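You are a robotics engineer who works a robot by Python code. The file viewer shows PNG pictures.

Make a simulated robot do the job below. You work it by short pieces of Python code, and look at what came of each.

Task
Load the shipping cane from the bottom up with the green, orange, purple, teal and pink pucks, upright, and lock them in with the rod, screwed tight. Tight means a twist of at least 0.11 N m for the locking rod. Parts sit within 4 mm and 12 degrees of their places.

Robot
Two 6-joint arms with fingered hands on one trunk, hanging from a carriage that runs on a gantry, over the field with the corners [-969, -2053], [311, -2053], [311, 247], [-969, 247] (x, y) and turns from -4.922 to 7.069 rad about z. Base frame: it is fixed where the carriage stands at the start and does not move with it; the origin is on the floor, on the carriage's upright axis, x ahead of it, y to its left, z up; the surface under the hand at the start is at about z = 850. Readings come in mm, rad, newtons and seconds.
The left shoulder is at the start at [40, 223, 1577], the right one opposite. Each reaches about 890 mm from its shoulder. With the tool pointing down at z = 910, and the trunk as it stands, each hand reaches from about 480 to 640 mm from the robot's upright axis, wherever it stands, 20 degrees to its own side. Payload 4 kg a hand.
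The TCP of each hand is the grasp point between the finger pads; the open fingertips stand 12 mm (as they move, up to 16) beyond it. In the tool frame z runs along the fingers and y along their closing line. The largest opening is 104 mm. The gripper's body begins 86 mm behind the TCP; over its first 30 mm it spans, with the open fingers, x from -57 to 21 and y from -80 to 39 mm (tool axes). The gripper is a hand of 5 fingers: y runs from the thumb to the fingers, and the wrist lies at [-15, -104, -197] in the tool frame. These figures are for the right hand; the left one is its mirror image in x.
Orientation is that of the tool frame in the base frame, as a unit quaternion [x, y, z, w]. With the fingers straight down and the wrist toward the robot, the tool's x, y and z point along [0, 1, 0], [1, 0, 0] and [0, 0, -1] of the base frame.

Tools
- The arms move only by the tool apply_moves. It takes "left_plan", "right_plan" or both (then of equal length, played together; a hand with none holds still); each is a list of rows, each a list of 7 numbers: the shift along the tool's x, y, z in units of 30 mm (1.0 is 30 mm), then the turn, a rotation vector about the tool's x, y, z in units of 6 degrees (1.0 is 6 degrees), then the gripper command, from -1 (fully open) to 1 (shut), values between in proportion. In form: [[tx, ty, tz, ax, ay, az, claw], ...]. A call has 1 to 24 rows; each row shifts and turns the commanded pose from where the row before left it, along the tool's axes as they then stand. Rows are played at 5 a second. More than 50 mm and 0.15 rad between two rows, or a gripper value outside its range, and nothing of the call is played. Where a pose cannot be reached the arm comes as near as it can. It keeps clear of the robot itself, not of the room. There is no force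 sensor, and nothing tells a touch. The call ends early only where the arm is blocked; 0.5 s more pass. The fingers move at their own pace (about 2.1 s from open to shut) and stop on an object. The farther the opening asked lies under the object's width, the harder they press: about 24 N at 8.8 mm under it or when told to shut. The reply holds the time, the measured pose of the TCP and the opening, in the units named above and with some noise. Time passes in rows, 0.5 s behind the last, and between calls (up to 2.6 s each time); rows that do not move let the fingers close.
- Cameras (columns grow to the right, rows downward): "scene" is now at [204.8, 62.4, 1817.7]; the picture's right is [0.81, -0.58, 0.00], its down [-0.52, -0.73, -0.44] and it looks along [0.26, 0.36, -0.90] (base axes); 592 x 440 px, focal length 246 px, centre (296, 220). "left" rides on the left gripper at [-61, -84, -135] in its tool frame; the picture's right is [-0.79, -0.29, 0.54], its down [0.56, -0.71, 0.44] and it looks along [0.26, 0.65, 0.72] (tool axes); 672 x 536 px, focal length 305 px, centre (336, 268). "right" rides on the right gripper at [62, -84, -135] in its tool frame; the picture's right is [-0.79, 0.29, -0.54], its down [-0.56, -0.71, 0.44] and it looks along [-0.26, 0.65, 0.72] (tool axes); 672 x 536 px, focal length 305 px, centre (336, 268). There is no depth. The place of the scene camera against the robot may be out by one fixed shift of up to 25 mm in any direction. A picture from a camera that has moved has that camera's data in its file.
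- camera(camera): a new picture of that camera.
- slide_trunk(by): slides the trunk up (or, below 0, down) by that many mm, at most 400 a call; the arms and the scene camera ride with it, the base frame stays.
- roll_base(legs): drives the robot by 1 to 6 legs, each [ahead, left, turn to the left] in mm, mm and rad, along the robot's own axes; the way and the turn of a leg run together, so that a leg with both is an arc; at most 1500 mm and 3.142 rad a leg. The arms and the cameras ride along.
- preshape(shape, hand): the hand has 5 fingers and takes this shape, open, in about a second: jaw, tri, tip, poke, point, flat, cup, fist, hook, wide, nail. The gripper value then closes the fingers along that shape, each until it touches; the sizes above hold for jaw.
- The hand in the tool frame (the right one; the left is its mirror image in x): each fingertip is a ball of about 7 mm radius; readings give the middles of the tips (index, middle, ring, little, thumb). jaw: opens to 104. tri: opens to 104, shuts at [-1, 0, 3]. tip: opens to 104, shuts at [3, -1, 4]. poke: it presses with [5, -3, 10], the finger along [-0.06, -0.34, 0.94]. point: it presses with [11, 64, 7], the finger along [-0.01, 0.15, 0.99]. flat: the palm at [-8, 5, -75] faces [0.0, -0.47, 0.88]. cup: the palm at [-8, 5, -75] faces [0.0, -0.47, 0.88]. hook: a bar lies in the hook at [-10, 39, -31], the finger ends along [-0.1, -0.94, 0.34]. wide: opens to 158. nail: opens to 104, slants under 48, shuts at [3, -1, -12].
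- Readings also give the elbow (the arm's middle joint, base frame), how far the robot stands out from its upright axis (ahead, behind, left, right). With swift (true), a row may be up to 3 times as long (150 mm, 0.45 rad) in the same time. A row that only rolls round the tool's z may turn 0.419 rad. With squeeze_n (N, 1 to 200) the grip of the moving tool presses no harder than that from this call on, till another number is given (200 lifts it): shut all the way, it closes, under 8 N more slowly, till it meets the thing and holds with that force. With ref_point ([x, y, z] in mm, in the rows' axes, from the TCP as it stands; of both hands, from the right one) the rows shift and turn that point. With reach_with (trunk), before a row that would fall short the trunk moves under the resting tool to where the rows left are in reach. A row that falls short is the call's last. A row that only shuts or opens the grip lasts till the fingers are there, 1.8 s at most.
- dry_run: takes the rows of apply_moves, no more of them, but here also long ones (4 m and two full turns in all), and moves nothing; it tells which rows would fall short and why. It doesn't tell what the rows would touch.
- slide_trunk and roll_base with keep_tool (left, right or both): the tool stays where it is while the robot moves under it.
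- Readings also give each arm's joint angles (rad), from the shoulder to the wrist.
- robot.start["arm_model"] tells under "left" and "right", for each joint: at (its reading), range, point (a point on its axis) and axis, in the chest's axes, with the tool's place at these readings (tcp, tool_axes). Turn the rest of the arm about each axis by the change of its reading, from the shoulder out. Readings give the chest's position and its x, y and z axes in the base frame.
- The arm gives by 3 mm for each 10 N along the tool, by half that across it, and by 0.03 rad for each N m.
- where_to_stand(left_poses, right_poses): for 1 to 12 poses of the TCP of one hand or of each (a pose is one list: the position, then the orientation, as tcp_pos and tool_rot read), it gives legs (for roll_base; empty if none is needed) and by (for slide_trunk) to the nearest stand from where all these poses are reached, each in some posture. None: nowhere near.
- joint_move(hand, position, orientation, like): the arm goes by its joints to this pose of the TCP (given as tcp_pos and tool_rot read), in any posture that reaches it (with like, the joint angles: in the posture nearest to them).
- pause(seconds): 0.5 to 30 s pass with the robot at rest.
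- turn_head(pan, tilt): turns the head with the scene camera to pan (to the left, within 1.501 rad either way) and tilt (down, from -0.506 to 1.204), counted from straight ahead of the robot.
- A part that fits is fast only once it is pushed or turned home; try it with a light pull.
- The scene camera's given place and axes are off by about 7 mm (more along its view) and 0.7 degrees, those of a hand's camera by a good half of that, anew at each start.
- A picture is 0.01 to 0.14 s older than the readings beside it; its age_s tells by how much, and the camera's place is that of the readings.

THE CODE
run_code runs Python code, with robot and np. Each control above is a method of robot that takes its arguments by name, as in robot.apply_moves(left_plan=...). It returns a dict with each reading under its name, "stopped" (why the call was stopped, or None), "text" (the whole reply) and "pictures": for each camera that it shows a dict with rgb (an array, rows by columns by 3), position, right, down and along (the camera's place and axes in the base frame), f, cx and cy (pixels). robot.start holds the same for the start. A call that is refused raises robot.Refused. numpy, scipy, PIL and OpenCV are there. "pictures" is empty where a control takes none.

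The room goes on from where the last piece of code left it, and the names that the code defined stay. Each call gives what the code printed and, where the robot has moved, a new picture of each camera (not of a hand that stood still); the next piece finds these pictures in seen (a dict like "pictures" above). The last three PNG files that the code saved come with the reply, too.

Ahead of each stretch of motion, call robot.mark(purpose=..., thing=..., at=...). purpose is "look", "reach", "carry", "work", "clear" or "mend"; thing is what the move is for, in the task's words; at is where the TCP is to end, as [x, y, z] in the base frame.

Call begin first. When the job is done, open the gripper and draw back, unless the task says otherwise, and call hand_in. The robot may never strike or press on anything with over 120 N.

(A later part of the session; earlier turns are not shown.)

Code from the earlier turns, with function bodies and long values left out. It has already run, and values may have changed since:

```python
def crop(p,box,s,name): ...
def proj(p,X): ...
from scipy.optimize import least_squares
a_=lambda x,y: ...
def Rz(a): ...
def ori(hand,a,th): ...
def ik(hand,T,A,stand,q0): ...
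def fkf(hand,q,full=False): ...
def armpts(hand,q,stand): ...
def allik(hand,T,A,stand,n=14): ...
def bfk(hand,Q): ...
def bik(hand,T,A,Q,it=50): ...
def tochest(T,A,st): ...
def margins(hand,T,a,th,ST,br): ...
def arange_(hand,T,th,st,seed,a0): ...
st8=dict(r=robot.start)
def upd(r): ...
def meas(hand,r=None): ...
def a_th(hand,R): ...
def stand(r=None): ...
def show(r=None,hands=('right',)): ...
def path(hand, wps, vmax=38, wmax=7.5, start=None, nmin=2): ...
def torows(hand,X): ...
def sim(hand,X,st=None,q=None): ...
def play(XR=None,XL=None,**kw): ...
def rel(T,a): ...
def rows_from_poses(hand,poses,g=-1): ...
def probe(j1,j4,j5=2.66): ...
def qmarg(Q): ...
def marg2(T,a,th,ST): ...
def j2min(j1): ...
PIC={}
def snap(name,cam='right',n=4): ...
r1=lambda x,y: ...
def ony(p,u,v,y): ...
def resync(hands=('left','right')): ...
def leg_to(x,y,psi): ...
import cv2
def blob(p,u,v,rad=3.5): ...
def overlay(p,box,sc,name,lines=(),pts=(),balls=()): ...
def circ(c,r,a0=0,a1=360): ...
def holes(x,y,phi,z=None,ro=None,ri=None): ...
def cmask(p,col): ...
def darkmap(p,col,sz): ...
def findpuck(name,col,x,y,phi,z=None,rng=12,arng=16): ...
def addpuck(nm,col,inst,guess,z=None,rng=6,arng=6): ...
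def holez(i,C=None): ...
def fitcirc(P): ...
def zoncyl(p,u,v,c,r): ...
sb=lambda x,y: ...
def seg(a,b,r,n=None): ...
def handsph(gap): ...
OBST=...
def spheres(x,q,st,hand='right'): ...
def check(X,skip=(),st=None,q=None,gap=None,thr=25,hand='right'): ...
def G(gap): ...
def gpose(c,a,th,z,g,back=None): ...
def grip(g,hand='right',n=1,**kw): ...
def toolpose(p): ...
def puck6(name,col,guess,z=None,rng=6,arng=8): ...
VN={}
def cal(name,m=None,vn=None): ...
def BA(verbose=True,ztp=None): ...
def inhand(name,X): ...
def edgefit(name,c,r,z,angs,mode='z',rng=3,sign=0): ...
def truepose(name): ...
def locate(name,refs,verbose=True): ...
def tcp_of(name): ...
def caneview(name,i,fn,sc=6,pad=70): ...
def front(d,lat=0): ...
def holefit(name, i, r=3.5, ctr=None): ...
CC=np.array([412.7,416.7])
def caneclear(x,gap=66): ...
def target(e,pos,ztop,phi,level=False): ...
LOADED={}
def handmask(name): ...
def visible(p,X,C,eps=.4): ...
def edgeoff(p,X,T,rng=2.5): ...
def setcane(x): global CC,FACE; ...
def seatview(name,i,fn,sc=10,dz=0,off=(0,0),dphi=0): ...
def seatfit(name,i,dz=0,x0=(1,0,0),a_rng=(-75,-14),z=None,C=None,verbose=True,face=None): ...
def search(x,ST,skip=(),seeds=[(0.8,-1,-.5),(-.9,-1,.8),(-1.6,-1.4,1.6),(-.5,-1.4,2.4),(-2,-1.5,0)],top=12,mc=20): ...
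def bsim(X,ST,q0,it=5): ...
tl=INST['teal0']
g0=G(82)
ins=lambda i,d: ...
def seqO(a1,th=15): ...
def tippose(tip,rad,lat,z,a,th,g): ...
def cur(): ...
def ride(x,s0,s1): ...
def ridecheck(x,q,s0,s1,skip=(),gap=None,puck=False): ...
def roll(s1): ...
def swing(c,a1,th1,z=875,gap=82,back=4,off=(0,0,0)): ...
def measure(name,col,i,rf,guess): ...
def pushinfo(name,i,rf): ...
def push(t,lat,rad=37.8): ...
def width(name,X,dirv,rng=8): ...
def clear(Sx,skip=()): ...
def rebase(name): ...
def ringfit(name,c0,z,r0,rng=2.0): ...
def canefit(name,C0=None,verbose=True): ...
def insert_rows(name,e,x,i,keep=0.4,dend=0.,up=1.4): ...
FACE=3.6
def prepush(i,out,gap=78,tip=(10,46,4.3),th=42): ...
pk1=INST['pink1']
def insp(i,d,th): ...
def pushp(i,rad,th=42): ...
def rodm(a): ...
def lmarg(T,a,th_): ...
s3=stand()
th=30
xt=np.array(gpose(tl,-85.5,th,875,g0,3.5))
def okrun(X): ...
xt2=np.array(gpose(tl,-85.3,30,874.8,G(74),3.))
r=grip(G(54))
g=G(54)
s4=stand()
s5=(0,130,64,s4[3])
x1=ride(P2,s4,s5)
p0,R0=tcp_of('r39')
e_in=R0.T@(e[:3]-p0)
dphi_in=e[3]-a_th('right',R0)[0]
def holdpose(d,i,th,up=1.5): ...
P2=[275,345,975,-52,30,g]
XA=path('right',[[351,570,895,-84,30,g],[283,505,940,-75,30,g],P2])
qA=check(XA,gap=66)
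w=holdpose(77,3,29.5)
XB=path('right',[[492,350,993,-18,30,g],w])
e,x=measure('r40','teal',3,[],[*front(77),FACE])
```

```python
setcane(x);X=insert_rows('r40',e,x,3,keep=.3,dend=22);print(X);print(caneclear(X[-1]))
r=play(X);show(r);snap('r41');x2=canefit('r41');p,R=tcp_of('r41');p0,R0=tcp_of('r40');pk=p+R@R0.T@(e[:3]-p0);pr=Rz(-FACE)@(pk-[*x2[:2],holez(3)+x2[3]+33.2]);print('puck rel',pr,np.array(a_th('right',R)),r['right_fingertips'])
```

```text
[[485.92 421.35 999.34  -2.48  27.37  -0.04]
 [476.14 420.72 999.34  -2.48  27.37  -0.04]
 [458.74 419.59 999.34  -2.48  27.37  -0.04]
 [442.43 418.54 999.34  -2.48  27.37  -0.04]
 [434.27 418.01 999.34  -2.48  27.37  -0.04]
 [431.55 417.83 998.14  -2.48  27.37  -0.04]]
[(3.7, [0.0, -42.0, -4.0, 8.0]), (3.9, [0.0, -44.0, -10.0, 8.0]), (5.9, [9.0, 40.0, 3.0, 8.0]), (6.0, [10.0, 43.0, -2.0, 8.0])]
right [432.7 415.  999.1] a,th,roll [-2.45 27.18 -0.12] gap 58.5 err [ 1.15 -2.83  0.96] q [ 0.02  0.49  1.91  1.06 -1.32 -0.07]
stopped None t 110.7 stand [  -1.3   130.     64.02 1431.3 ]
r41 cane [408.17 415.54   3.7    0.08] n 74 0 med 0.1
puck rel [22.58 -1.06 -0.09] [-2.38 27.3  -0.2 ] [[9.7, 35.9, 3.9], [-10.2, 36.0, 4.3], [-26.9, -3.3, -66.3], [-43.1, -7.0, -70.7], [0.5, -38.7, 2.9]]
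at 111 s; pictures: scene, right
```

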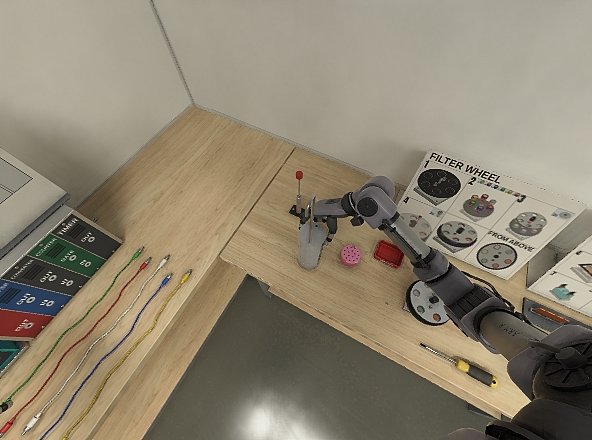

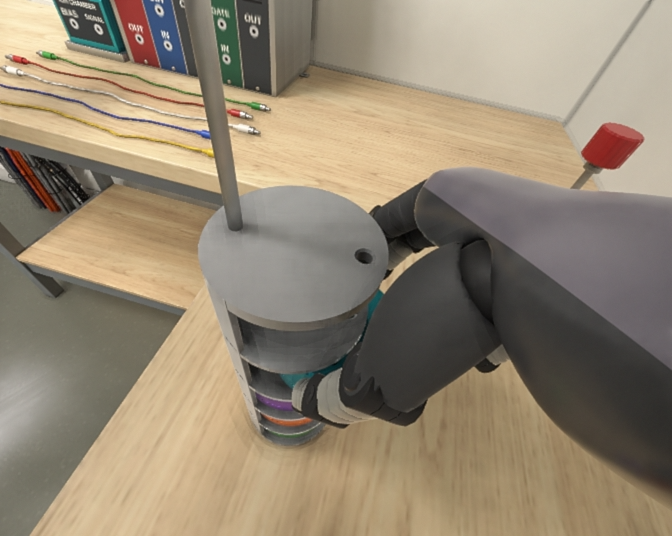

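```python
X=prepush(3,22.6);check(X)
robot.mark(purpose='reach',thing='teal puck',at=[float(v) for v in X[-1][:3]])
r=grip(G(78));r=play(X);show(r)
def pushprep(name,i,col,out):
    snap(name);locate(name,[('pink','pink1')] if i<4 else []);x=canefit(name);x[2]=.5*(x[2]+FACE);setcane(x);p,R=tcp_of(name);tip=p+R@st8['r']['right_fingertips'][0];t=Rz(-FACE)@(tip-[*x[:2],0])
    C=cal(name);z=holez(i)+33.2+x[3];v=np.array([*front(out),FACE]);ks=[1,10,9,8]
    for it in range(2):
        uv=np.array([blob(C,*u_,3.2) for u_ in proj(C,holes(*v,z)[ks])]);rs=least_squares(lambda v:(proj(C,holes(*v,z)[ks])-uv).ravel(),v,loss='cauchy',f_scale=.3);v=rs.x
    pr=Rz(-FACE)@[*(v[:2]-x[:2]),0];nl=pr[1]+np.radians(v[2]-FACE)*37.8;print('tip',t,'puck',pr,'dphi',v[2]-FACE,'notch lat',nl,'res',rs.fun)
    u,v_=proj(C,[*front(out+20),z]);overlay(C,(int(u-90),int(v_-70),int(u+70),int(v_+100)),6,'a.png',pts=holes(*v,z)[ks+[0]]);return x,t,pr,nl
x,t,pr,nl=pushprep('r42',3,'teal',22.6)
```

```text
clear of puck [np.float64(4.3), np.float64(13.5), np.float64(10.7), np.float64(7.1), np.float64(6.6)]
5 rows ikerr 0.0 margin 0.57 at 4 dq 0.18 {'h:cane': (8, 0)} qend [ 0.02  0.73  1.63  1.59 -1.23 -0.23]
right [485.3 372.1 989.7] a,th,roll [-3.03 41.72 -0.42] gap 76.9 err [ 1.17 -0.84  0.95] q [ 0.02  0.73  1.63  1.59 -1.23 -0.23]
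stopped None t 113.7 stand [  -1.4   130.2    64.02 1431.3 ]
r42 vn [-0.56  0.27  1.76  0.04 -0.03  0.02] n [7] rms px 0.11
r42 cane [408.02 414.98   3.62   0.97] n 263 60 med 0.1
tip [ 69.6    0.86 993.53] puck [21.87 -1.28  0.  ] dphi 0.11050558211656325 notch lat -1.209313631666919 res [-0.01 -0.09  0.   -0.05  0.23  0.16 -0.4  -0.03]
at 114 s; pictures: scene, right, a.png
```

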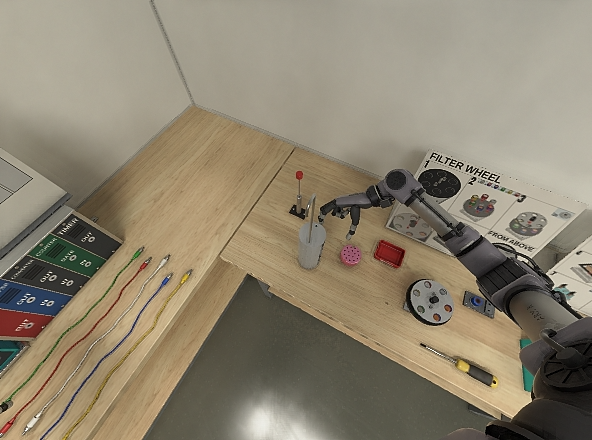

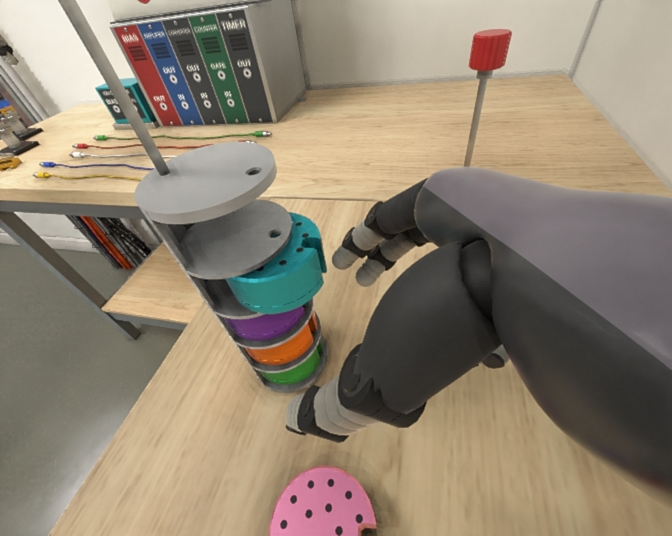

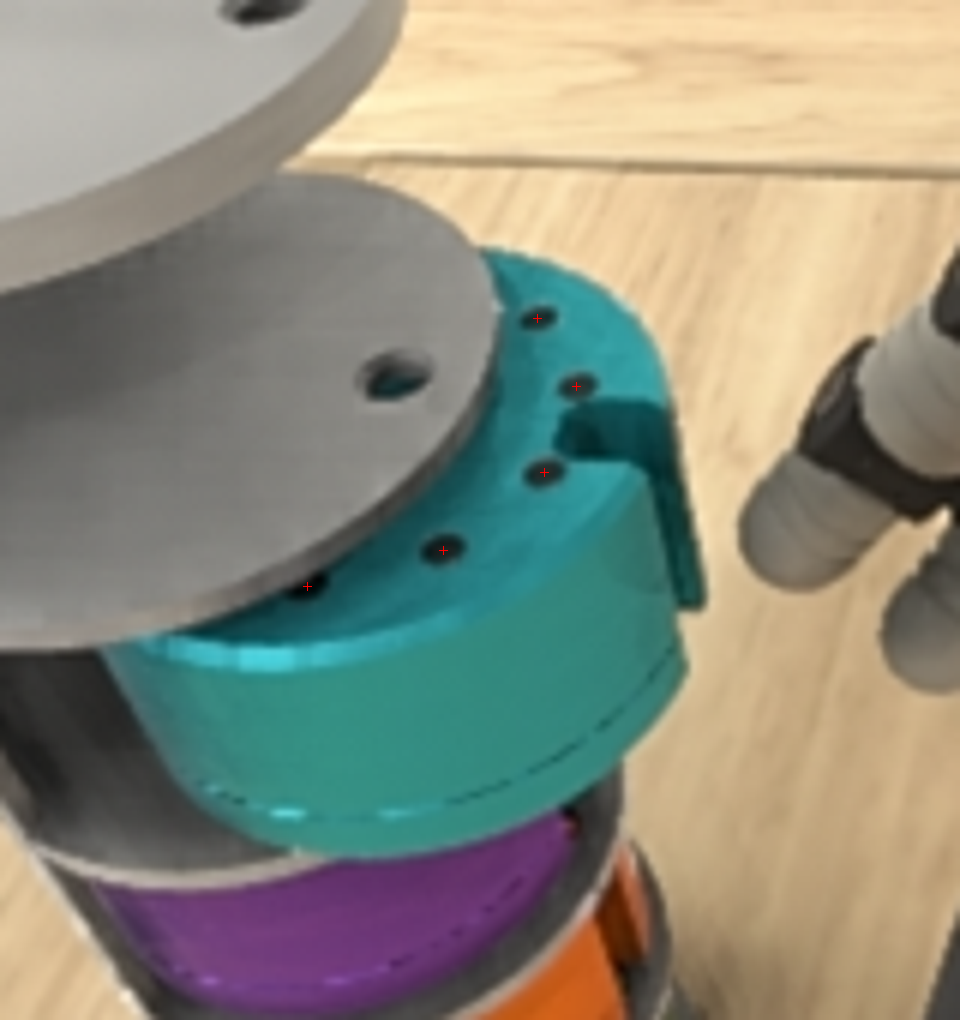

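```python
print(st8['r']['right_fingertips'][0])
def dopush(name0,name,i,col,x,pr,nl,end=36.8):
    p,R=tcp_of(name0);t=Rz(-FACE)@(p+R@[10,45.7,4.3]-[*x[:2],0]);print('tip',t)
    w0=cur();d0=pr[0]+39.5;pts=[(d0,nl)]+[(d0+(end-d0)*k,nl*(1-k)) for k in (.28,.58,.82,.95,1)]
    X=np.array([w0+[*(Rz(FACE)@[d-t[0],l_-t[1],0]),0,0,0] for d,l_ in pts])
    robot.mark(purpose='work',thing=col+' puck',at=[float(v) for v in X[-1][:3]])
    r=play(X);show(r);LOADED[i]=col;snap(name);locate(name,[('pink','pink1')] if i<4 else []);x=canefit(name)
    p,R=tcp_of(name);print(r['right_fingertips'][0],Rz(-FACE)@(p+R@[10,45.7,4.3]-[*x[:2],0]))
    for k in range(max(0,i-2),i+1): print(edgefit(name,x[:2],33,holez(k)+.8+x[3],[-90,-75,-60,-45,-30],'r',rng=2.))
    return x
x=dopush('r42','r43',3,'teal',x,pr,nl)
```

```text
[9.4, 46.7, 3.3]
tip [ 68.37   0.   993.19]
right [453.6 369.5 989.7] a,th,roll [-3.22 41.72 -0.25] gap 76.9 err [ 0.98 -1.43  0.95] q [-0.05  0.72  1.75  1.54 -1.18 -0.16]
stopped None t 115.2 stand [  -1.2   130.     64.02 1431.3 ]
r43 vn [-0.05  0.14 -0.31 -0.04 -0.06 -0.06] n [7] rms px 0.11
r43 cane [407.5  414.91   3.94  -0.23] n 212 56 med 0.1
[9.4, 46.7, 3.3] [ 36.67  -0.51 991.94]
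[31.75 31.85 32.3  32.6  33.15]
[32.2  32.1  32.2  32.2  31.35]
[32.55 32.3  32.2  32.2  32.3 ]
at 115 s; pictures: scene, right
```

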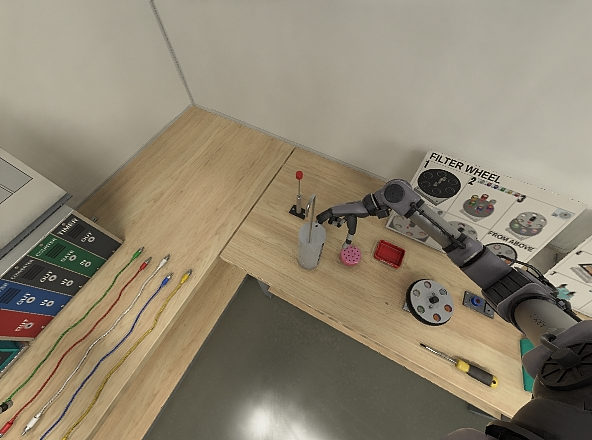

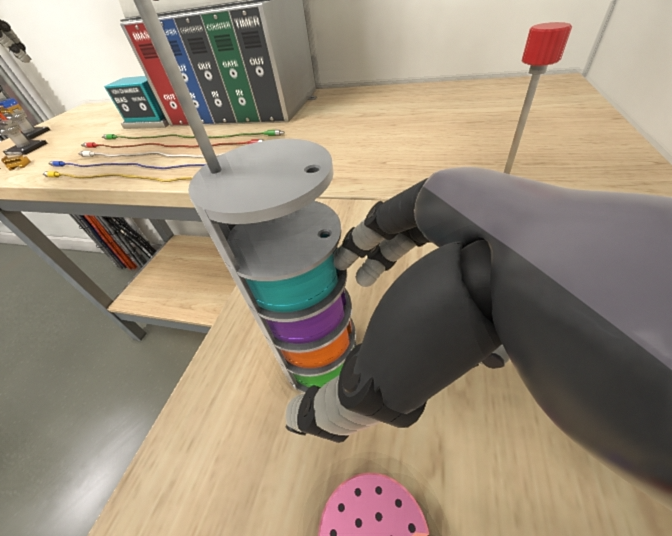

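```python
setcane([407.6,414.95,3.8]);rebase('r43');w0=cur();xp=np.array(gpose(pk1,2.5,40,874.5,g0,2.5))
X=path('right',[w0+[20,-4,-3,0,0,0],[484,305,925,1,40,g0],xp]);check(X)
robot.mark(purpose='reach',thing='pink puck',at=[float(v) for v in xp[:3]])
okrun(X);snap('r44');locate('r44',[('pink','pink1')]);print(tcp_of('r44')[0],np.array(a_th('right',tcp_of('r44')[1])),xp,puck6('r44','pink',pk1))
x=canefit('r44');ss=[seatfit('r44',k,x[3],(0,0,0),C=x,face=x[2]) for k in range(3)]
```

```text
6 rows ikerr 0.0 margin 0.52 at 2 dq 0.12 {'h:cane': (8, 0), 'h:pink': (1, 5), 'h:table': (8, 5), 'h:tray': (22, 5)} qend [-0.03  0.66  1.32  1.63 -1.27 -0.68]
right [483.6 292.4 875.6] a,th,roll [ 2.39 40.34  0.14] gap 80.7 err [ 1.71 -0.26  1.1 ] q [-0.03  0.67  1.31  1.64 -1.27 -0.69]
stopped None t 116.9 stand [  -1.2   130.     64.02 1431.3 ]
r44 vn [-0.32  0.26  0.5  -0.02 -0.03 -0.05] n [12] rms px 0.03
[482.23 292.31 874.48] [ 2.34 40.38  0.2 ] [481.89 292.66 874.5    2.5   40.    -0.58] (array([479.42, 292.51, 883.81,   8.21,  -0.04,   0.07]), 13, np.float64(0.03))
r44 cane [407.57 415.42   3.8   -0.16] n 132 0 med 0.1
r44 shelf 0 out,lat,dphi [0.24 1.88 0.36] notch lat at hole 2.06 med 0.1
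r44 shelf 1 out,lat,dphi [ 2.72 -4.6  -2.47] notch lat at hole -5.8 med 0.11
r44 shelf 2 out,lat,dphi [ 2.28 -5.62  0.17] notch lat at hole -5.53 med 0.12
at 117 s; pictures: scene, right
```

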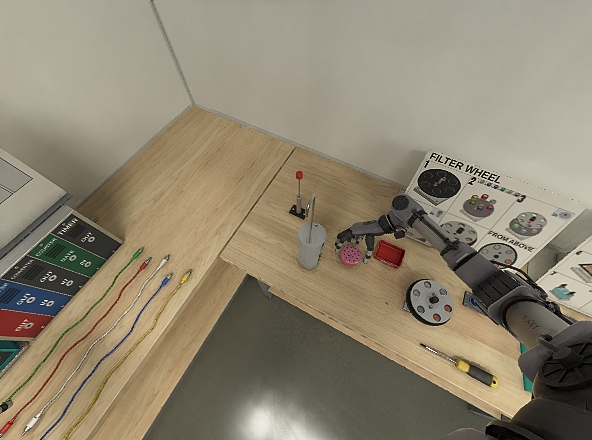

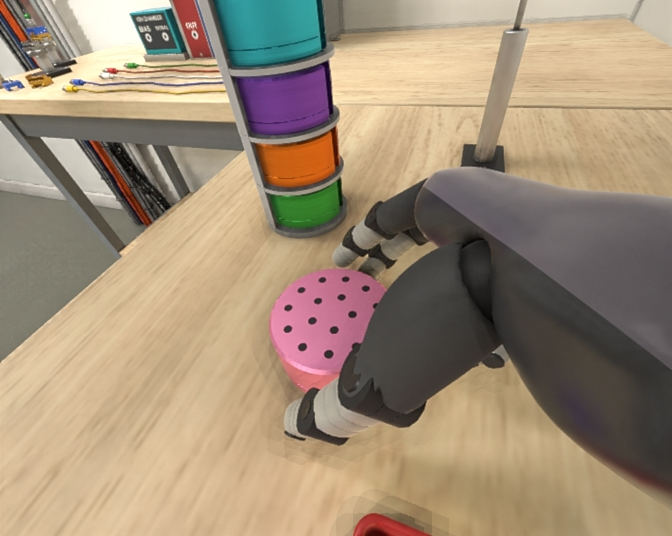

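```python
r=grip(G(54));show(r);snap('r45');VN['r45']=np.zeros(6);e=puck6('r45','pink',pk1)[0];p0,R0=tcp_of('r45');print(p0,e,r['right_fingertips'])
e_in=R0.T@(e[:3]-p0);dphi_in=e[3]-a_th('right',R0)[0];OBST.pop('pink')
w=holdpose(77,4,38.5);X=path('right',[[486,300,905,2,40,g],[495,380,1010,0,39,g],w]);check(X,gap=66)
robot.mark(purpose='carry',thing='pink puck',at=[float(v) for v in holdpose(13,4,38)[:3]])
okrun(X);e,x=measure('r46','pink',4,[],[*front(77),FACE])
```

```text
right [483.2 292.2 875.7] a,th,roll [ 2.43 40.39  0.04] gap 56.2 err [ 1.31 -0.46  1.2 ] q [-0.04  0.67  1.32  1.64 -1.27 -0.68]
stopped None t 118.4 stand [  -1.3   130.     64.02 1431.3 ]
[482.51 291.78 874.86] [480.91 291.19 884.     7.69   0.13  -0.  ] [[8.4, 37.0, 4.1], [-10.4, 38.3, 4.1], [-26.3, -7.2, -61.2], [-41.8, -9.3, -67.2], [0.2, -37.7, 3.2]]
8 rows ikerr 0.0 margin 0.53 at 3 dq 0.1 {'h:table': (21, 0)} qend [ 0.17  0.66  1.68  1.44 -1.35 -0.11]
right [ 487.9  420.  1037.8] a,th,roll [-1.63 38.65  0.16] gap 58.8 err [ 1.55 -0.53 -0.65] q [ 0.17  0.67  1.68  1.45 -1.35 -0.11]
stopped None t 120.5 stand [  -1.3   129.9    64.02 1431.3 ]
r46 vn [0. 0. 0. 0. 0. 0.] n [] rms px None
r46 cane [407.22 414.93   3.43   0.4 ] n 202 47 med 0.1
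puck [ 484.23  419.51 1047.19    3.39   -0.3    -0.31] 13 0.03 rel out,lat,up [77.15 -0.04  0.76] dphi -0.04 tcp [ 486.06  420.48 1037.97] [-1.69 38.67  0.14]
at 120 s; pictures: scene, right
```

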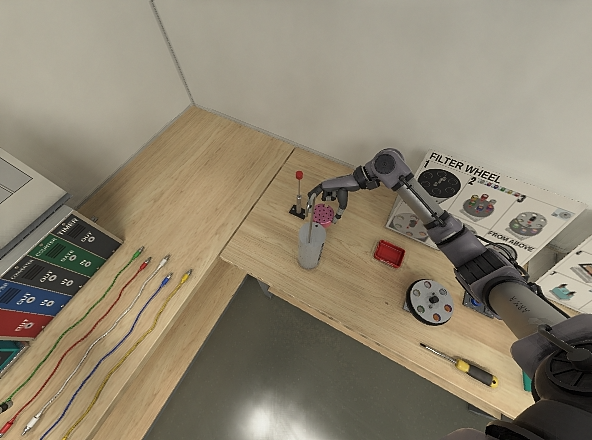

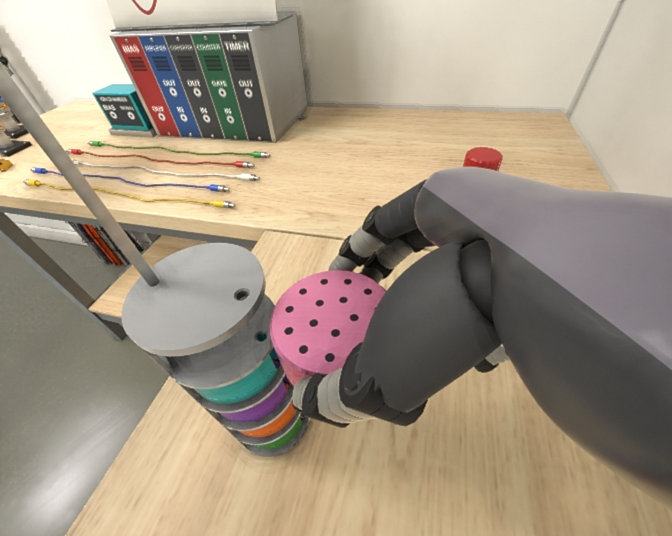

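```python
x[2]=3.7;setcane(x);X=insert_rows('r46',e,x,4,keep=0,dend=19);print(X);print(caneclear(X[-1]))
r=play(X);show(r);snap('r47');x2=canefit('r47');p,R=tcp_of('r47');p0,R0=tcp_of('r46');pk=p+R@R0.T@(e[:3]-p0);pr=Rz(-FACE)@(pk-[*x2[:2],holez(4)+x2[3]+33.2]);print('puck rel',pr)
if abs(pr[0]-19)<3 and abs(pr[2])<1.5:
    X=prepush(4,pr[0],th=40);check(X)
    robot.mark(purpose='reach',thing='pink puck',at=[float(v) for v in X[-1][:3]])
    r=grip(G(78));r=play(X);show(r)
    x,t,pr,nl=pushprep('r48',4,'pink',pr[0])
```

```text
[[ 484.98  420.81 1038.59   -1.39   38.99   -0.04]
 [ 474.71  420.15 1038.59   -1.39   38.99   -0.04]
 [ 456.47  418.97 1038.59   -1.39   38.99   -0.04]
 [ 439.36  417.86 1038.59   -1.39   38.99   -0.04]
 [ 430.8   417.31 1038.59   -1.39   38.99   -0.04]
 [ 427.95  417.12 1037.39   -1.39   38.99   -0.04]]
[(3.2, [9.0, 40.0, 3.0, 8.0]), (3.7, [0.0, -42.0, -4.0, 8.0]), (4.0, [10.0, 43.0, -2.0, 8.0]), (4.5, [0.0, -44.0, -10.0, 8.0])]
right [ 431.3  416.5 1036.5] a,th,roll [-1.56 39.01 -0.07] gap 58.9 err [ 3.35 -0.62 -0.89] q [ 0.06  0.61  1.87  1.36 -1.32  0.01]
stopped None t 122.1 stand [  -1.3   130.     64.02 1431.3 ]
r47 cane [409.09 414.21   3.69   0.62] n 71 19 med 0.1
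puck rel [19.75  0.24 -0.11]
clear of puck [np.float64(4.8), np.float64(13.5), np.float64(10.1), np.float64(6.9), np.float64(6.6)]
5 rows ikerr 0.0 margin 0.48 at 4 dq 0.08 {'h:cane': (7, 0)} qend [-0.02  0.82  1.77  1.6  -1.18 -0.12]
right [ 481.1  372.4 1030.4] a,th,roll [-3.15 39.77 -0.04] gap 80.5 err [ 0.51 -0.25  2.2 ] q [-0.02  0.83  1.78  1.61 -1.18 -0.12]
stopped None t 125.0 stand [  -1.4   129.9    64.02 1431.3 ]
r48 vn [0. 0. 0. 0. 0. 0.] n [] rms px None
r48 cane [406.08 417.74   3.7   -4.97] n 103 0 med 0.21
tip [  67.48   -4.64 1031.13] puck [20.58  0.37  0.  ] dphi 0.7706437603332743 notch lat 0.8832015983196384 res [-0.05  0.71  0.07  0.02  0.71 -0.06 -0.18 -1.62]
at 125 s; pictures: scene, right, a.png
```

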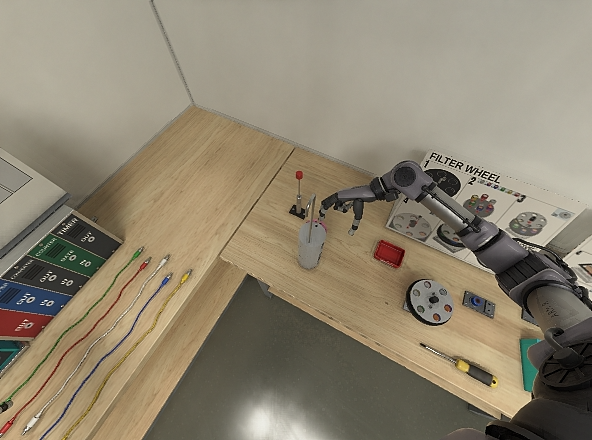

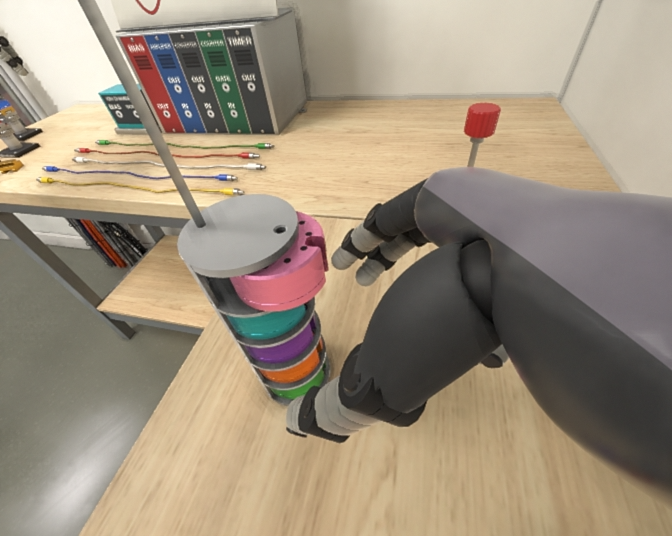

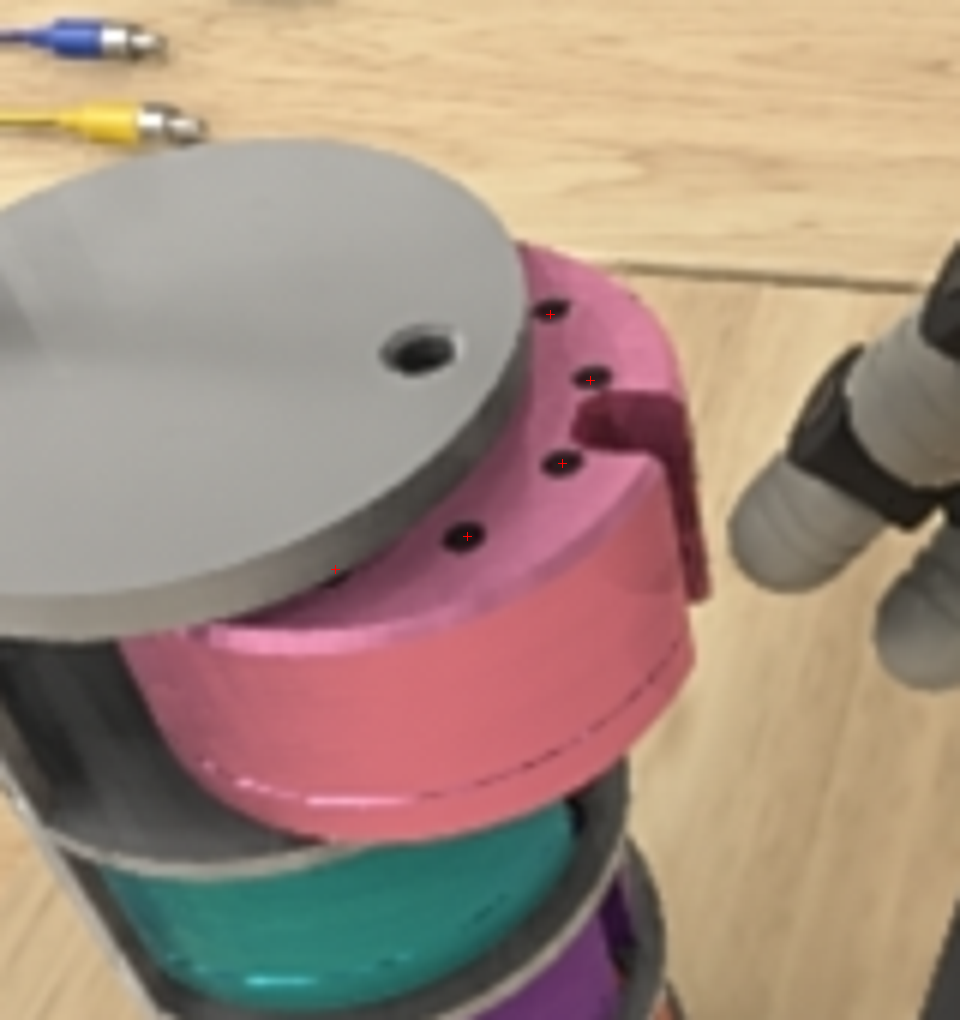

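```python
def topfit(name,x0,far=(60,200),near=(-150,-30),verbose=True,hole=True):
    p=cal(name);x=np.array(x0,float);U=lambda a,b,st_=4:(lambda t:(np.c_[np.cos(t),np.sin(t),0*t],np.c_[-np.sin(t),np.cos(t),0*t]))(np.radians(np.arange(a,b,st_)))
    parts=[(*U(*far),37.4,holez(5),0),(*U(*near),37.4,holez(5),0),(*U(*near),37.4,holez(5)-6,0)]+([(*U(0,360,12),4.25,holez(5),1)] if hole else [])
    Lp=np.concatenate([u*r_+[0,0,z] for u,tg,r_,z,k in parts]);Tg=np.concatenate([p_[1] for p_ in parts]);kind=np.concatenate([[p_[4]]*len(p_[0]) for p_ in parts])
    W=lambda x:Lp+[x[0],x[1],x[3]]+kind[:,None]*(Rz(x[2])@[28,0,0])
    for it in range(4):
        q,n,sg=edgeoff(p,W(x),Tg,(2.5,2,1.2,1.)[it]);w=np.clip(sg/8,0,1)*(sg>1.5)
        r=least_squares(lambda y:np.r_[((proj(p,W(y))-q)*n).sum(1)*w/.3,y[3]/1,(y[2]-x[2])/10],x,loss='cauchy');x=r.x
    if verbose: print(name,'top',x,'n',int((w>0).sum()),'of',len(w),'med',np.median(np.abs(r.fun[:-2][w>0])*.3).round(2))
    return x
setcane([407.6,414.9,3.7]);x=topfit('r48',[*CC,FACE,0]);setcane([*x[:2],3.7])
C=cal('r48');z=holez(4)+33.2+x[3];v=np.array([*front(19.7),FACE]);ks=[1,0,10,9]
for it in range(2):
    uv=np.array([blob(C,*u_,3.) for u_ in proj(C,holes(*v,z)[ks])]);rs=least_squares(lambda v:(proj(C,holes(*v,z)[ks])-uv).ravel(),v,loss='cauchy',f_scale=.3);v=rs.x
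pr=Rz(-FACE)@[*(v[:2]-x[:2]),0];nl=pr[1]+np.radians(v[2]-FACE)*37.8;print(pr,v[2]-FACE,nl,rs.fun)
p,R=tcp_of('r48');print(Rz(-FACE)@(p+R@[10,45.7,4.3]-[*x[:2],0]))
overlay(C,(165,180,345,330),6,'a.png',pts=holes(*v,z)[ks],lines=[circ([*x[:2],holez(5)+x[3]],37.4),circ([*front(28),holez(5)+x[3]],4.25)])
```

```text
r48 top [408.9  414.1    3.64  -0.68] n 112 of 125 med 0.15
[19.86 -0.24  0.  ] 0.5212543765787796 0.10401704821170815 [ 0.05 -0.13 -0.06 -0.05  0.05 -0.03 -0.03  0.3 ]
[  65.03   -0.95 1031.92]
at 125 s; pictures: a.png
```

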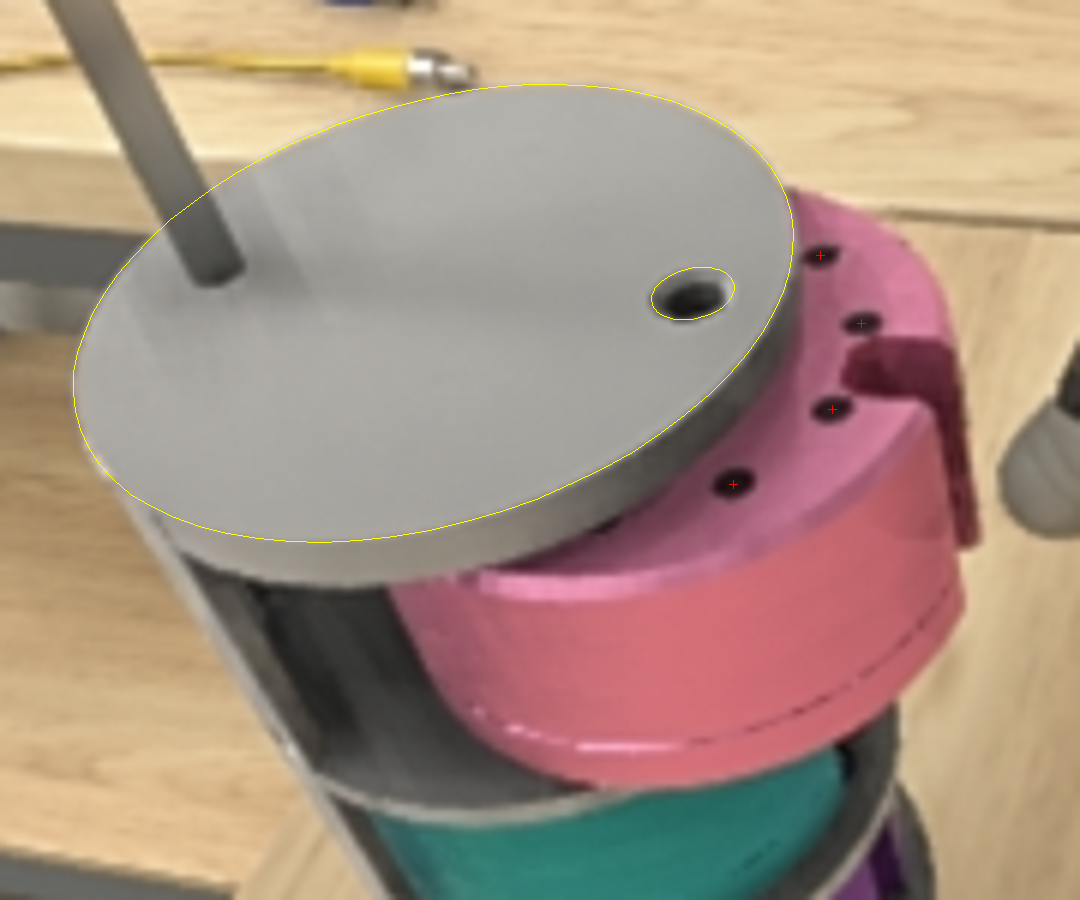

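```python
x=dopush('r48','r49',4,'pink',x,pr,nl,end=37.2);topfit('r49',[*CC,FACE,0])
crop(PIC['r49'],(170,170,380,420),5,'a.png')
```

```text
tip [  65.03   -0.95 1031.92]
right [ 455.2  370.9 1029.7] a,th,roll [-3.11 39.77 -0.15] gap 78.1 err [ 2.44 -0.9   1.5 ] q [-0.08  0.82  1.87  1.56 -1.14 -0.05]
stopped None t 126.3 stand [  -1.3   130.1    64.02 1431.3 ]
r49 vn [0. 0. 0. 0. 0. 0.] n [] rms px None
r49 cane [409.65 415.03   3.8    0.09] n 154 27 med 0.1
[9.8, 45.9, 3.5] [  37.99   -0.07 1032.49]
[32.25 32.   31.3  31.4  31.4 ]
[32.5  32.25 32.3  32.25 32.5 ]
[32.15 32.15 32.55 32.85 33.2 ]
r49 top [409.62 415.05   3.81   0.09] n 115 of 125 med 0.1
at 126 s; pictures: scene, right, a.png
```

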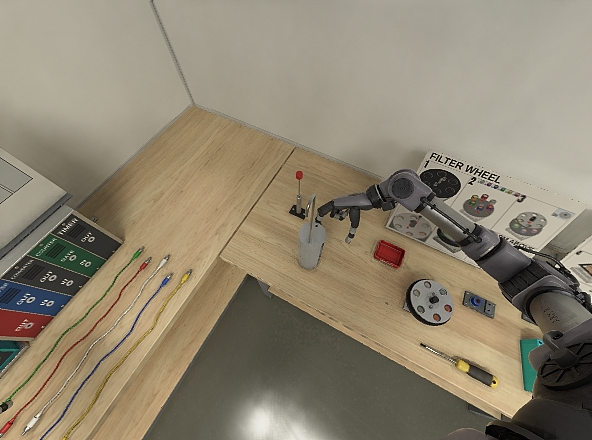

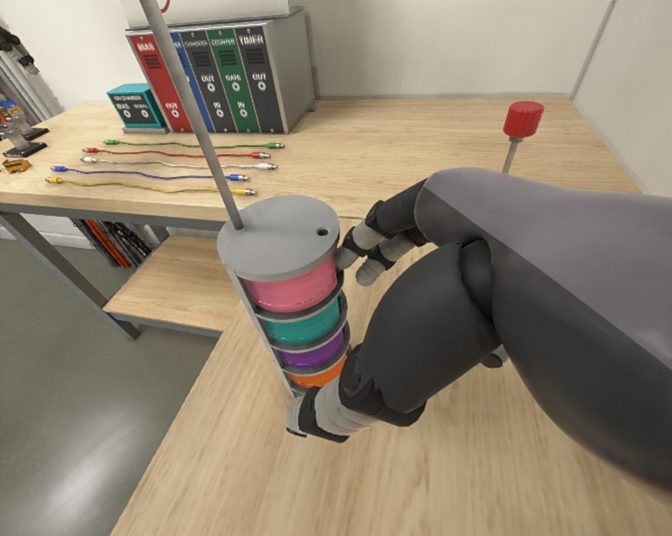

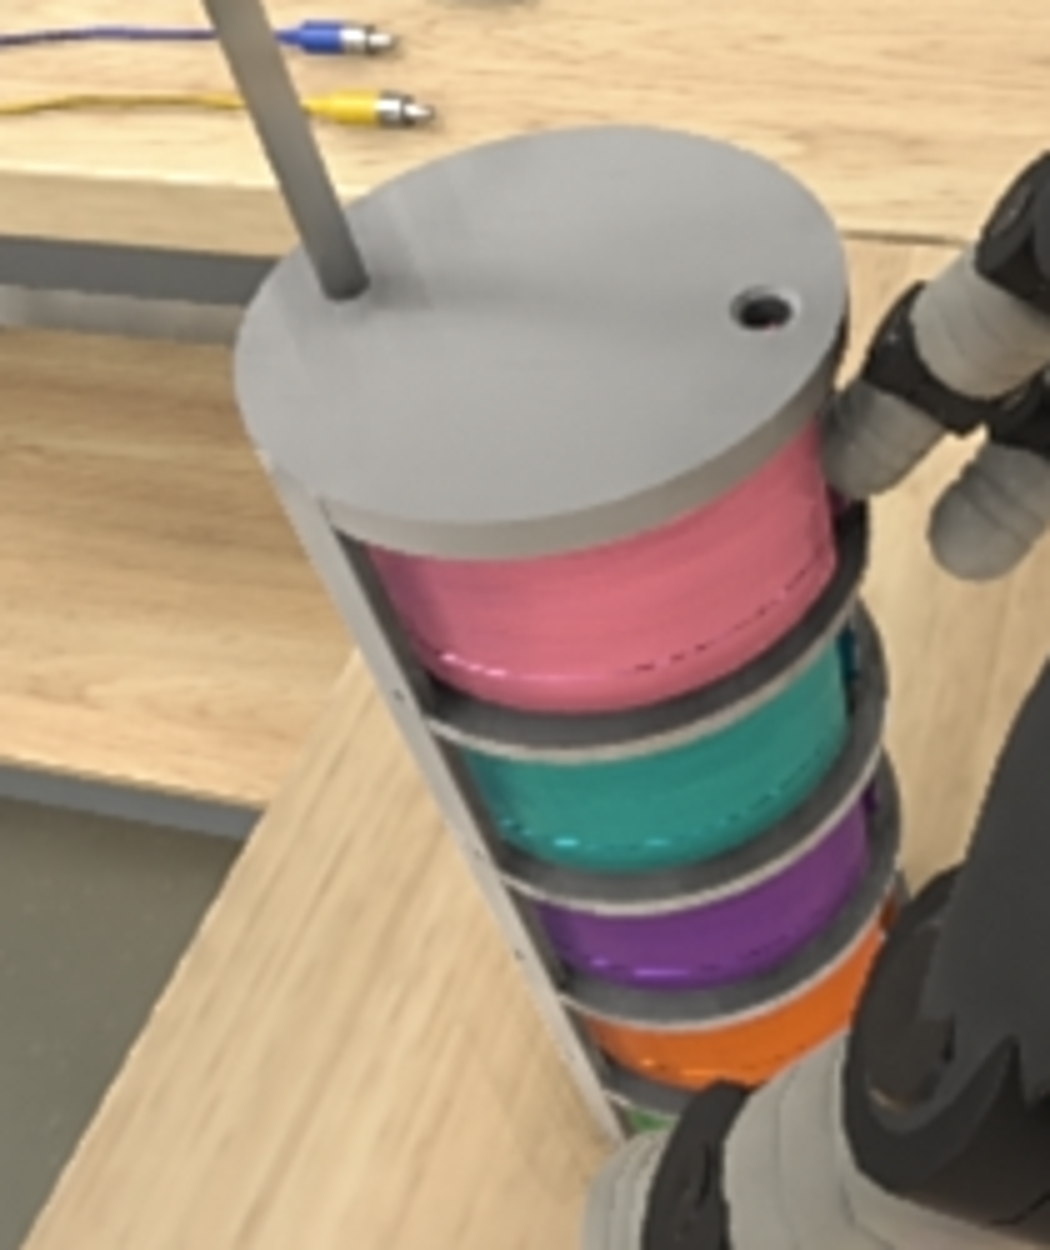

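```python
setcane([407.7,414.95,3.75])
def fixview(name,x):
    # shift a view so that the cane fitted in it (x) stands at CC
    c=cal(name);Rc=np.array([c['right'],c['down'],c['along']]).T;VN[name]=VN.get(name,np.zeros(6))+np.r_[Rc.T@[CC[0]-x[0],CC[1]-x[1],-x[3]],0,0,0]
for n in ('r33','r34','r40','r41'):
    LO=dict(LOADED);fixview(n,topfit(n,[*CC,FACE,0],far=(80,200)))
fixview('r48',[408.9,414.1,0,-.68]);fixview('r49',[409.63,415.04,0,.09])
def redmask(p):
    hsv=cv2.cvtColor(p['rgb'],cv2.COLOR_RGB2HSV).astype(int);return (np.abs((hsv[...,0]+90)%180-90)<7)&(hsv[...,1]>90)
def hull(p,c,axis,r,h0,h1):
    axis=np.array(axis,float);e1=np.cross(axis,[0,1,0]);e1/=np.linalg.norm(e1);e2=np.cross(axis,e1);t=np.linspace(0,2*np.pi,60)[:,None];ring=r*(np.cos(t)*e1+np.sin(t)*e2)
    return cv2.convexHull(proj(p,np.r_[c+ring+axis*h0,c+ring+axis*h1]).astype(np.float32))
def knobpts(name,c):
    p=cal(name);f=p['rgb'].astype(float);red=(f[...,0]-f[...,1])/(f[...,0]+20);u,v=proj(p,c).astype(int);x0,y0=max(0,u-45),max(0,v-45);sub=cv2.resize(red[y0:v+45,x0:u+45],None,fx=6,fy=6,interpolation=cv2.INTER_CUBIC)
    gg=cv2.resize((f[...,0]-f[...,1])[y0:v+45,x0:u+45],None,fx=6,fy=6,interpolation=cv2.INTER_CUBIC)
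    cs,_=cv2.findContours(((gg>58)&(sub>.24)).astype(np.uint8),cv2.RETR_EXTERNAL,cv2.CHAIN_APPROX_NONE);cn=max(cs,key=cv2.contourArea)[::12,0];return (cn+.5)/6+[x0,y0]
vs=['r3','r33','r34','r40','r41','r42','r43','r48','r49','r19'];KP={n:knobpts(n,[553,532,1072]) for n in vs}
def kres(v):
    return np.concatenate([[cv2.pointPolygonTest(h,(float(a),float(b)),True) for a,b in KP[n]] for n in vs for h in [hull(cal(n),np.array([v[0],v[1],0]),[0,0,1],v[2],v[3],v[4])]])
rs=least_squares(kres,[553,532,10,1060,1082],diff_step=1e-4,x_scale=1,loss='soft_l1',f_scale=.5);print(rs.x,np.median(np.abs(rs.fun)));KN=rs.x
A=[];b=[]
for nm,z in (('r24',985),('r25',1000),('r28',990),('r3',1025),('r20',975),('r38',985),('r42',1030),('r44',975)):
    ds,n=width(nm,[553.5,531,z],[0,0,1]);print(nm,ds)
    if len(ds)==2: A.append(n[:2]);b.append(ds.mean())
print(np.array([553.5,531])+np.linalg.lstsq(np.array(A),np.array(b),rcond=None)[0])
C=cal('r33');overlay(C,(510,20,630,140),8,'a.png',lines=[circ([*KN[:2],z],KN[2]) for z in KN[3:]]+[circ([*KN[:2],KN[3]-5],5)])
```

```text
r33 top [408.81 413.73   2.14   0.01] n 60 of 120 med 0.15
r34 top [407.1  415.67   0.87   0.06] n 49 of 120 med 0.29
r40 top [408.02 415.06   3.37  -0.6 ] n 101 of 120 med 0.1
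r41 top [408.21 415.55   3.62   0.1 ] n 108 of 120 med 0.12
[ 554.78  533.71   10.45 1066.27 1082.91] 0.562747779486652
r24 [-0.95  3.8 ]
r25 [-1.3   3.35]
r28 [-1.15  3.55]
r3 [-0.8   3.85]
r20 [-4.1  0.6]
r38 [-3.65  1.15]
r42 [-0.85  3.9 ]
r44 [-1.2   3.55]
[554.96 532.08]
at 126 s; pictures: a.png
```

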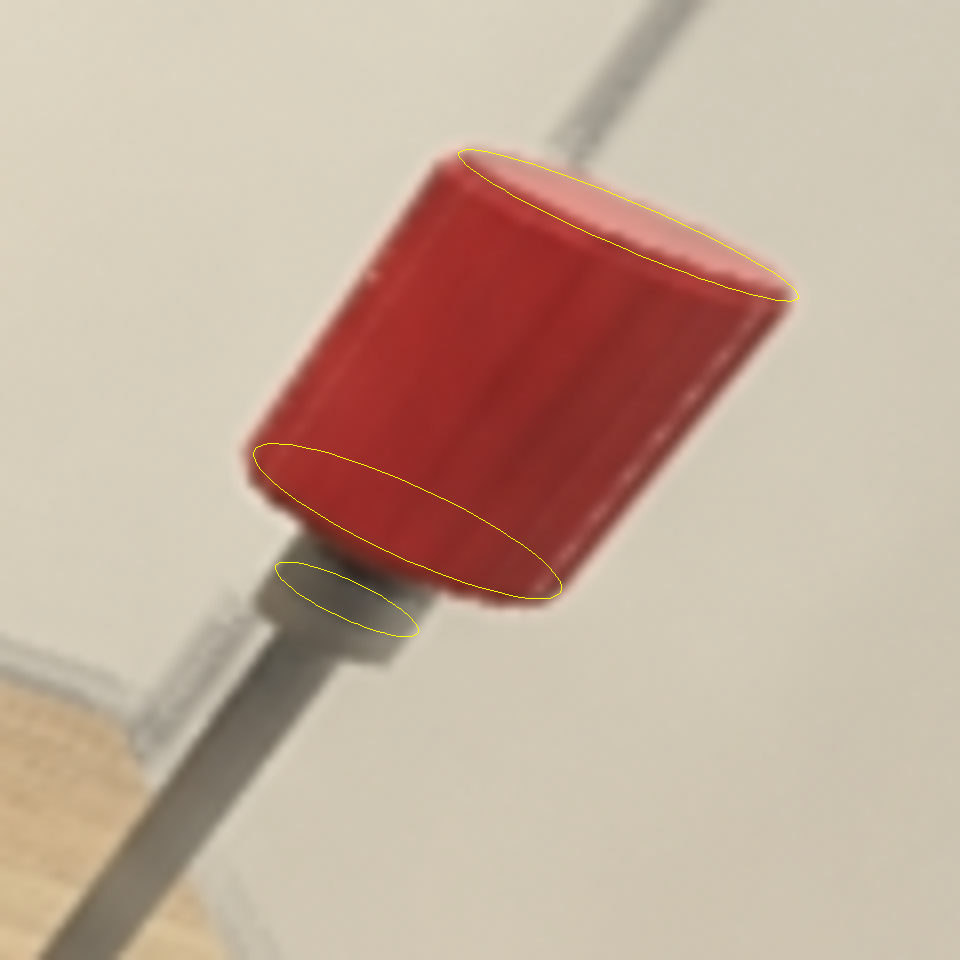

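```python
ROD=np.array([554.9,532.3]);OBST['rod']=(*ROD,10.5,850,1083);HOLE=front(28);th=30;s5=stand()
HOOK=np.array(seg((381.5,413.3,1053),(381.5,413.3,1278),3.5,30)+[(363+18.5*np.cos(t),412+1.2*np.cos(t),1278+18*np.sin(t),3.5) for t in np.linspace(0,np.pi,8)]+seg((344.5,411,1278),(344.5,411,1260),3.5,4))
rebase('r49');w0=cur();LOOK=[535,425,1050,28,30,G(64)]
XA=path('right',[w0+[25,0,3,3,-2,0],LOOK]);qA=check(XA)
for a in (-20,-10,0):
    xr=gpose(ROD,a,th,1078,G(46),1.3);XB=path('right',[[548,490,1110,a+15,th,G(50)],[xr[0],xr[1]-3,1102,a,th,G(46)],xr],start=LOOK);qB=check(XB,q=qA)
    for zc in (1560,1600):
        s6=(*s5[:3],zc);x1=ride(xr,s5,s6);XC=path('right',[[*xr[:2],1270,a,th,0],[*(HOLE+[1,0]),1295,a,th,0]],start=x1);print(a,zc,end=' ');qC=check(XC,st=s6,q=qB,gap=20,skip=['rod'])
        XD=path('right',[[*(HOLE+[1,0]),1078,a,th,0]],start=XC[-1]);qD=check(XD,st=s6,q=qC,gap=20,skip=['rod'])
```

```text
7 rows ikerr 0.0 margin 0.15 at 6 dq 0.16 {'h:cane': (7, 0)} qend [ 0.57  0.53  1.25  1.3  -1.85 -0.68]
9 rows ikerr 0.0 margin 0.18 at 0 dq 0.14 {'h:rod': (10, 5)} qend [ 0.48  0.44  1.51  0.94 -1.35  0.1 ]
-20 1560 8 rows ikerr 0.0 margin 0.2 at 7 dq 0.17 {} qend [ 0.02  0.84  2.32  1.06 -1.26  0.69]
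8 rows ikerr 0.0 margin 0.21 at 0 dq 0.09 {'h:cane': (9, 7)} qend [-0.1   0.41  1.87  0.87 -1.07  0.11]
-20 1600 7 rows ikerr 0.0 margin 0.25 at 6 dq 0.17 {} qend [-0.03  0.74  2.26  1.   -1.24  0.59]
8 rows ikerr 0.0 margin 0.27 at 0 dq 0.1 {'h:cane': (9, 7)} qend [-0.09  0.36  1.75  0.89 -1.01  0.  ]
8 rows ikerr 0.0 margin 0.17 at 0 dq 0.13 {'h:rod': (10, 4)} qend [ 0.57  0.44  1.37  1.04 -1.44 -0.1 ]
-10 1560 8 rows ikerr 0.0 margin 0.28 at 7 dq 0.19 {} qend [ 0.1   0.85  2.23  1.25 -1.3   0.48]
8 rows ikerr 0.0 margin 0.29 at 0 dq 0.09 {'h:cane': (8, 7)} qend [-0.03  0.44  1.8   1.02 -1.17 -0.07]
-10 1600 7 rows ikerr 0.0 margin 0.33 at 6 dq 0.19 {} qend [ 0.04  0.76  2.19  1.18 -1.29  0.39]
8 rows ikerr 0.0 margin 0.35 at 0 dq 0.1 {'h:cane': (8, 7)} qend [-0.02  0.39  1.68  1.02 -1.12 -0.18]
7 rows ikerr 0.0 margin 0.15 at 0 dq 0.1 {'h:rod': (10, 3)} qend [ 0.67  0.43  1.21  1.09 -1.55 -0.31]
0 1560 8 rows ikerr 0.0 margin 0.34 at 2 dq 0.2 {} qend [ 0.19  0.81  2.14  1.38 -1.41  0.29]
8 rows ikerr 0.0 margin 0.38 at 0 dq 0.09 {'h:cane': (7, 7)} qend [ 0.05  0.45  1.71  1.13 -1.29 -0.25]
0 1600 7 rows ikerr 0.0 margin 0.4 at 1 dq 0.21 {} qend [ 0.13  0.74  2.1   1.32 -1.4   0.2 ]
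8 rows ikerr 0.0 margin 0.44 at 0 dq 0.1 {'h:cane': (7, 7)} qend [ 0.07  0.4   1.58  1.11 -1.25 -0.36]
at 126 s; pictures: none, as the robot has not moved
```

```python
robot.mark(purpose='reach',thing='locking rod',at=[556.,532.,1078.])
okrun(XA);snap('r50',n=8);x=topfit('r50',[*CC,FACE,0],far=(110,240),near=(-70,60));x2=canefit('r50',x)
C=cal('r50');ln=[]
for k in range(5):
    for sy in (-5.1,5.1): ln.append([Rz(x[2])@[32.6,sy,holez(k)+z_+x[3]]+[*x[:2],0] for z_ in (1,12)])
u,v=proj(C,[*front(30),955]);print(u,v)
overlay(C,(int(u-70),int(v-110),int(u+70),int(v+90)),6,'a.png',lines=ln);crop(PIC['r50'],(int(u-70),int(v-110),int(u+70),int(v+90)),6,'b.png')
```

```text
right [ 536.1  424.9 1049.4] a,th,roll [28.12 29.95 -0.28] gap 63.3 err [ 1.1 -0.1 -0.6] q [ 0.57  0.53  1.25  1.3  -1.86 -0.68]
stopped None t 128.2 stand [  -1.3   130.     64.02 1431.3 ]
r50 top [408.45 414.51   3.81   0.14] n 120 of 129 med 0.11
r50 cane [408.5  414.49   3.86   0.18] n 238 25 med 0.11
246.9258941059598 313.8863030033627
at 128 s; pictures: scene, right, a.png, b.png
```

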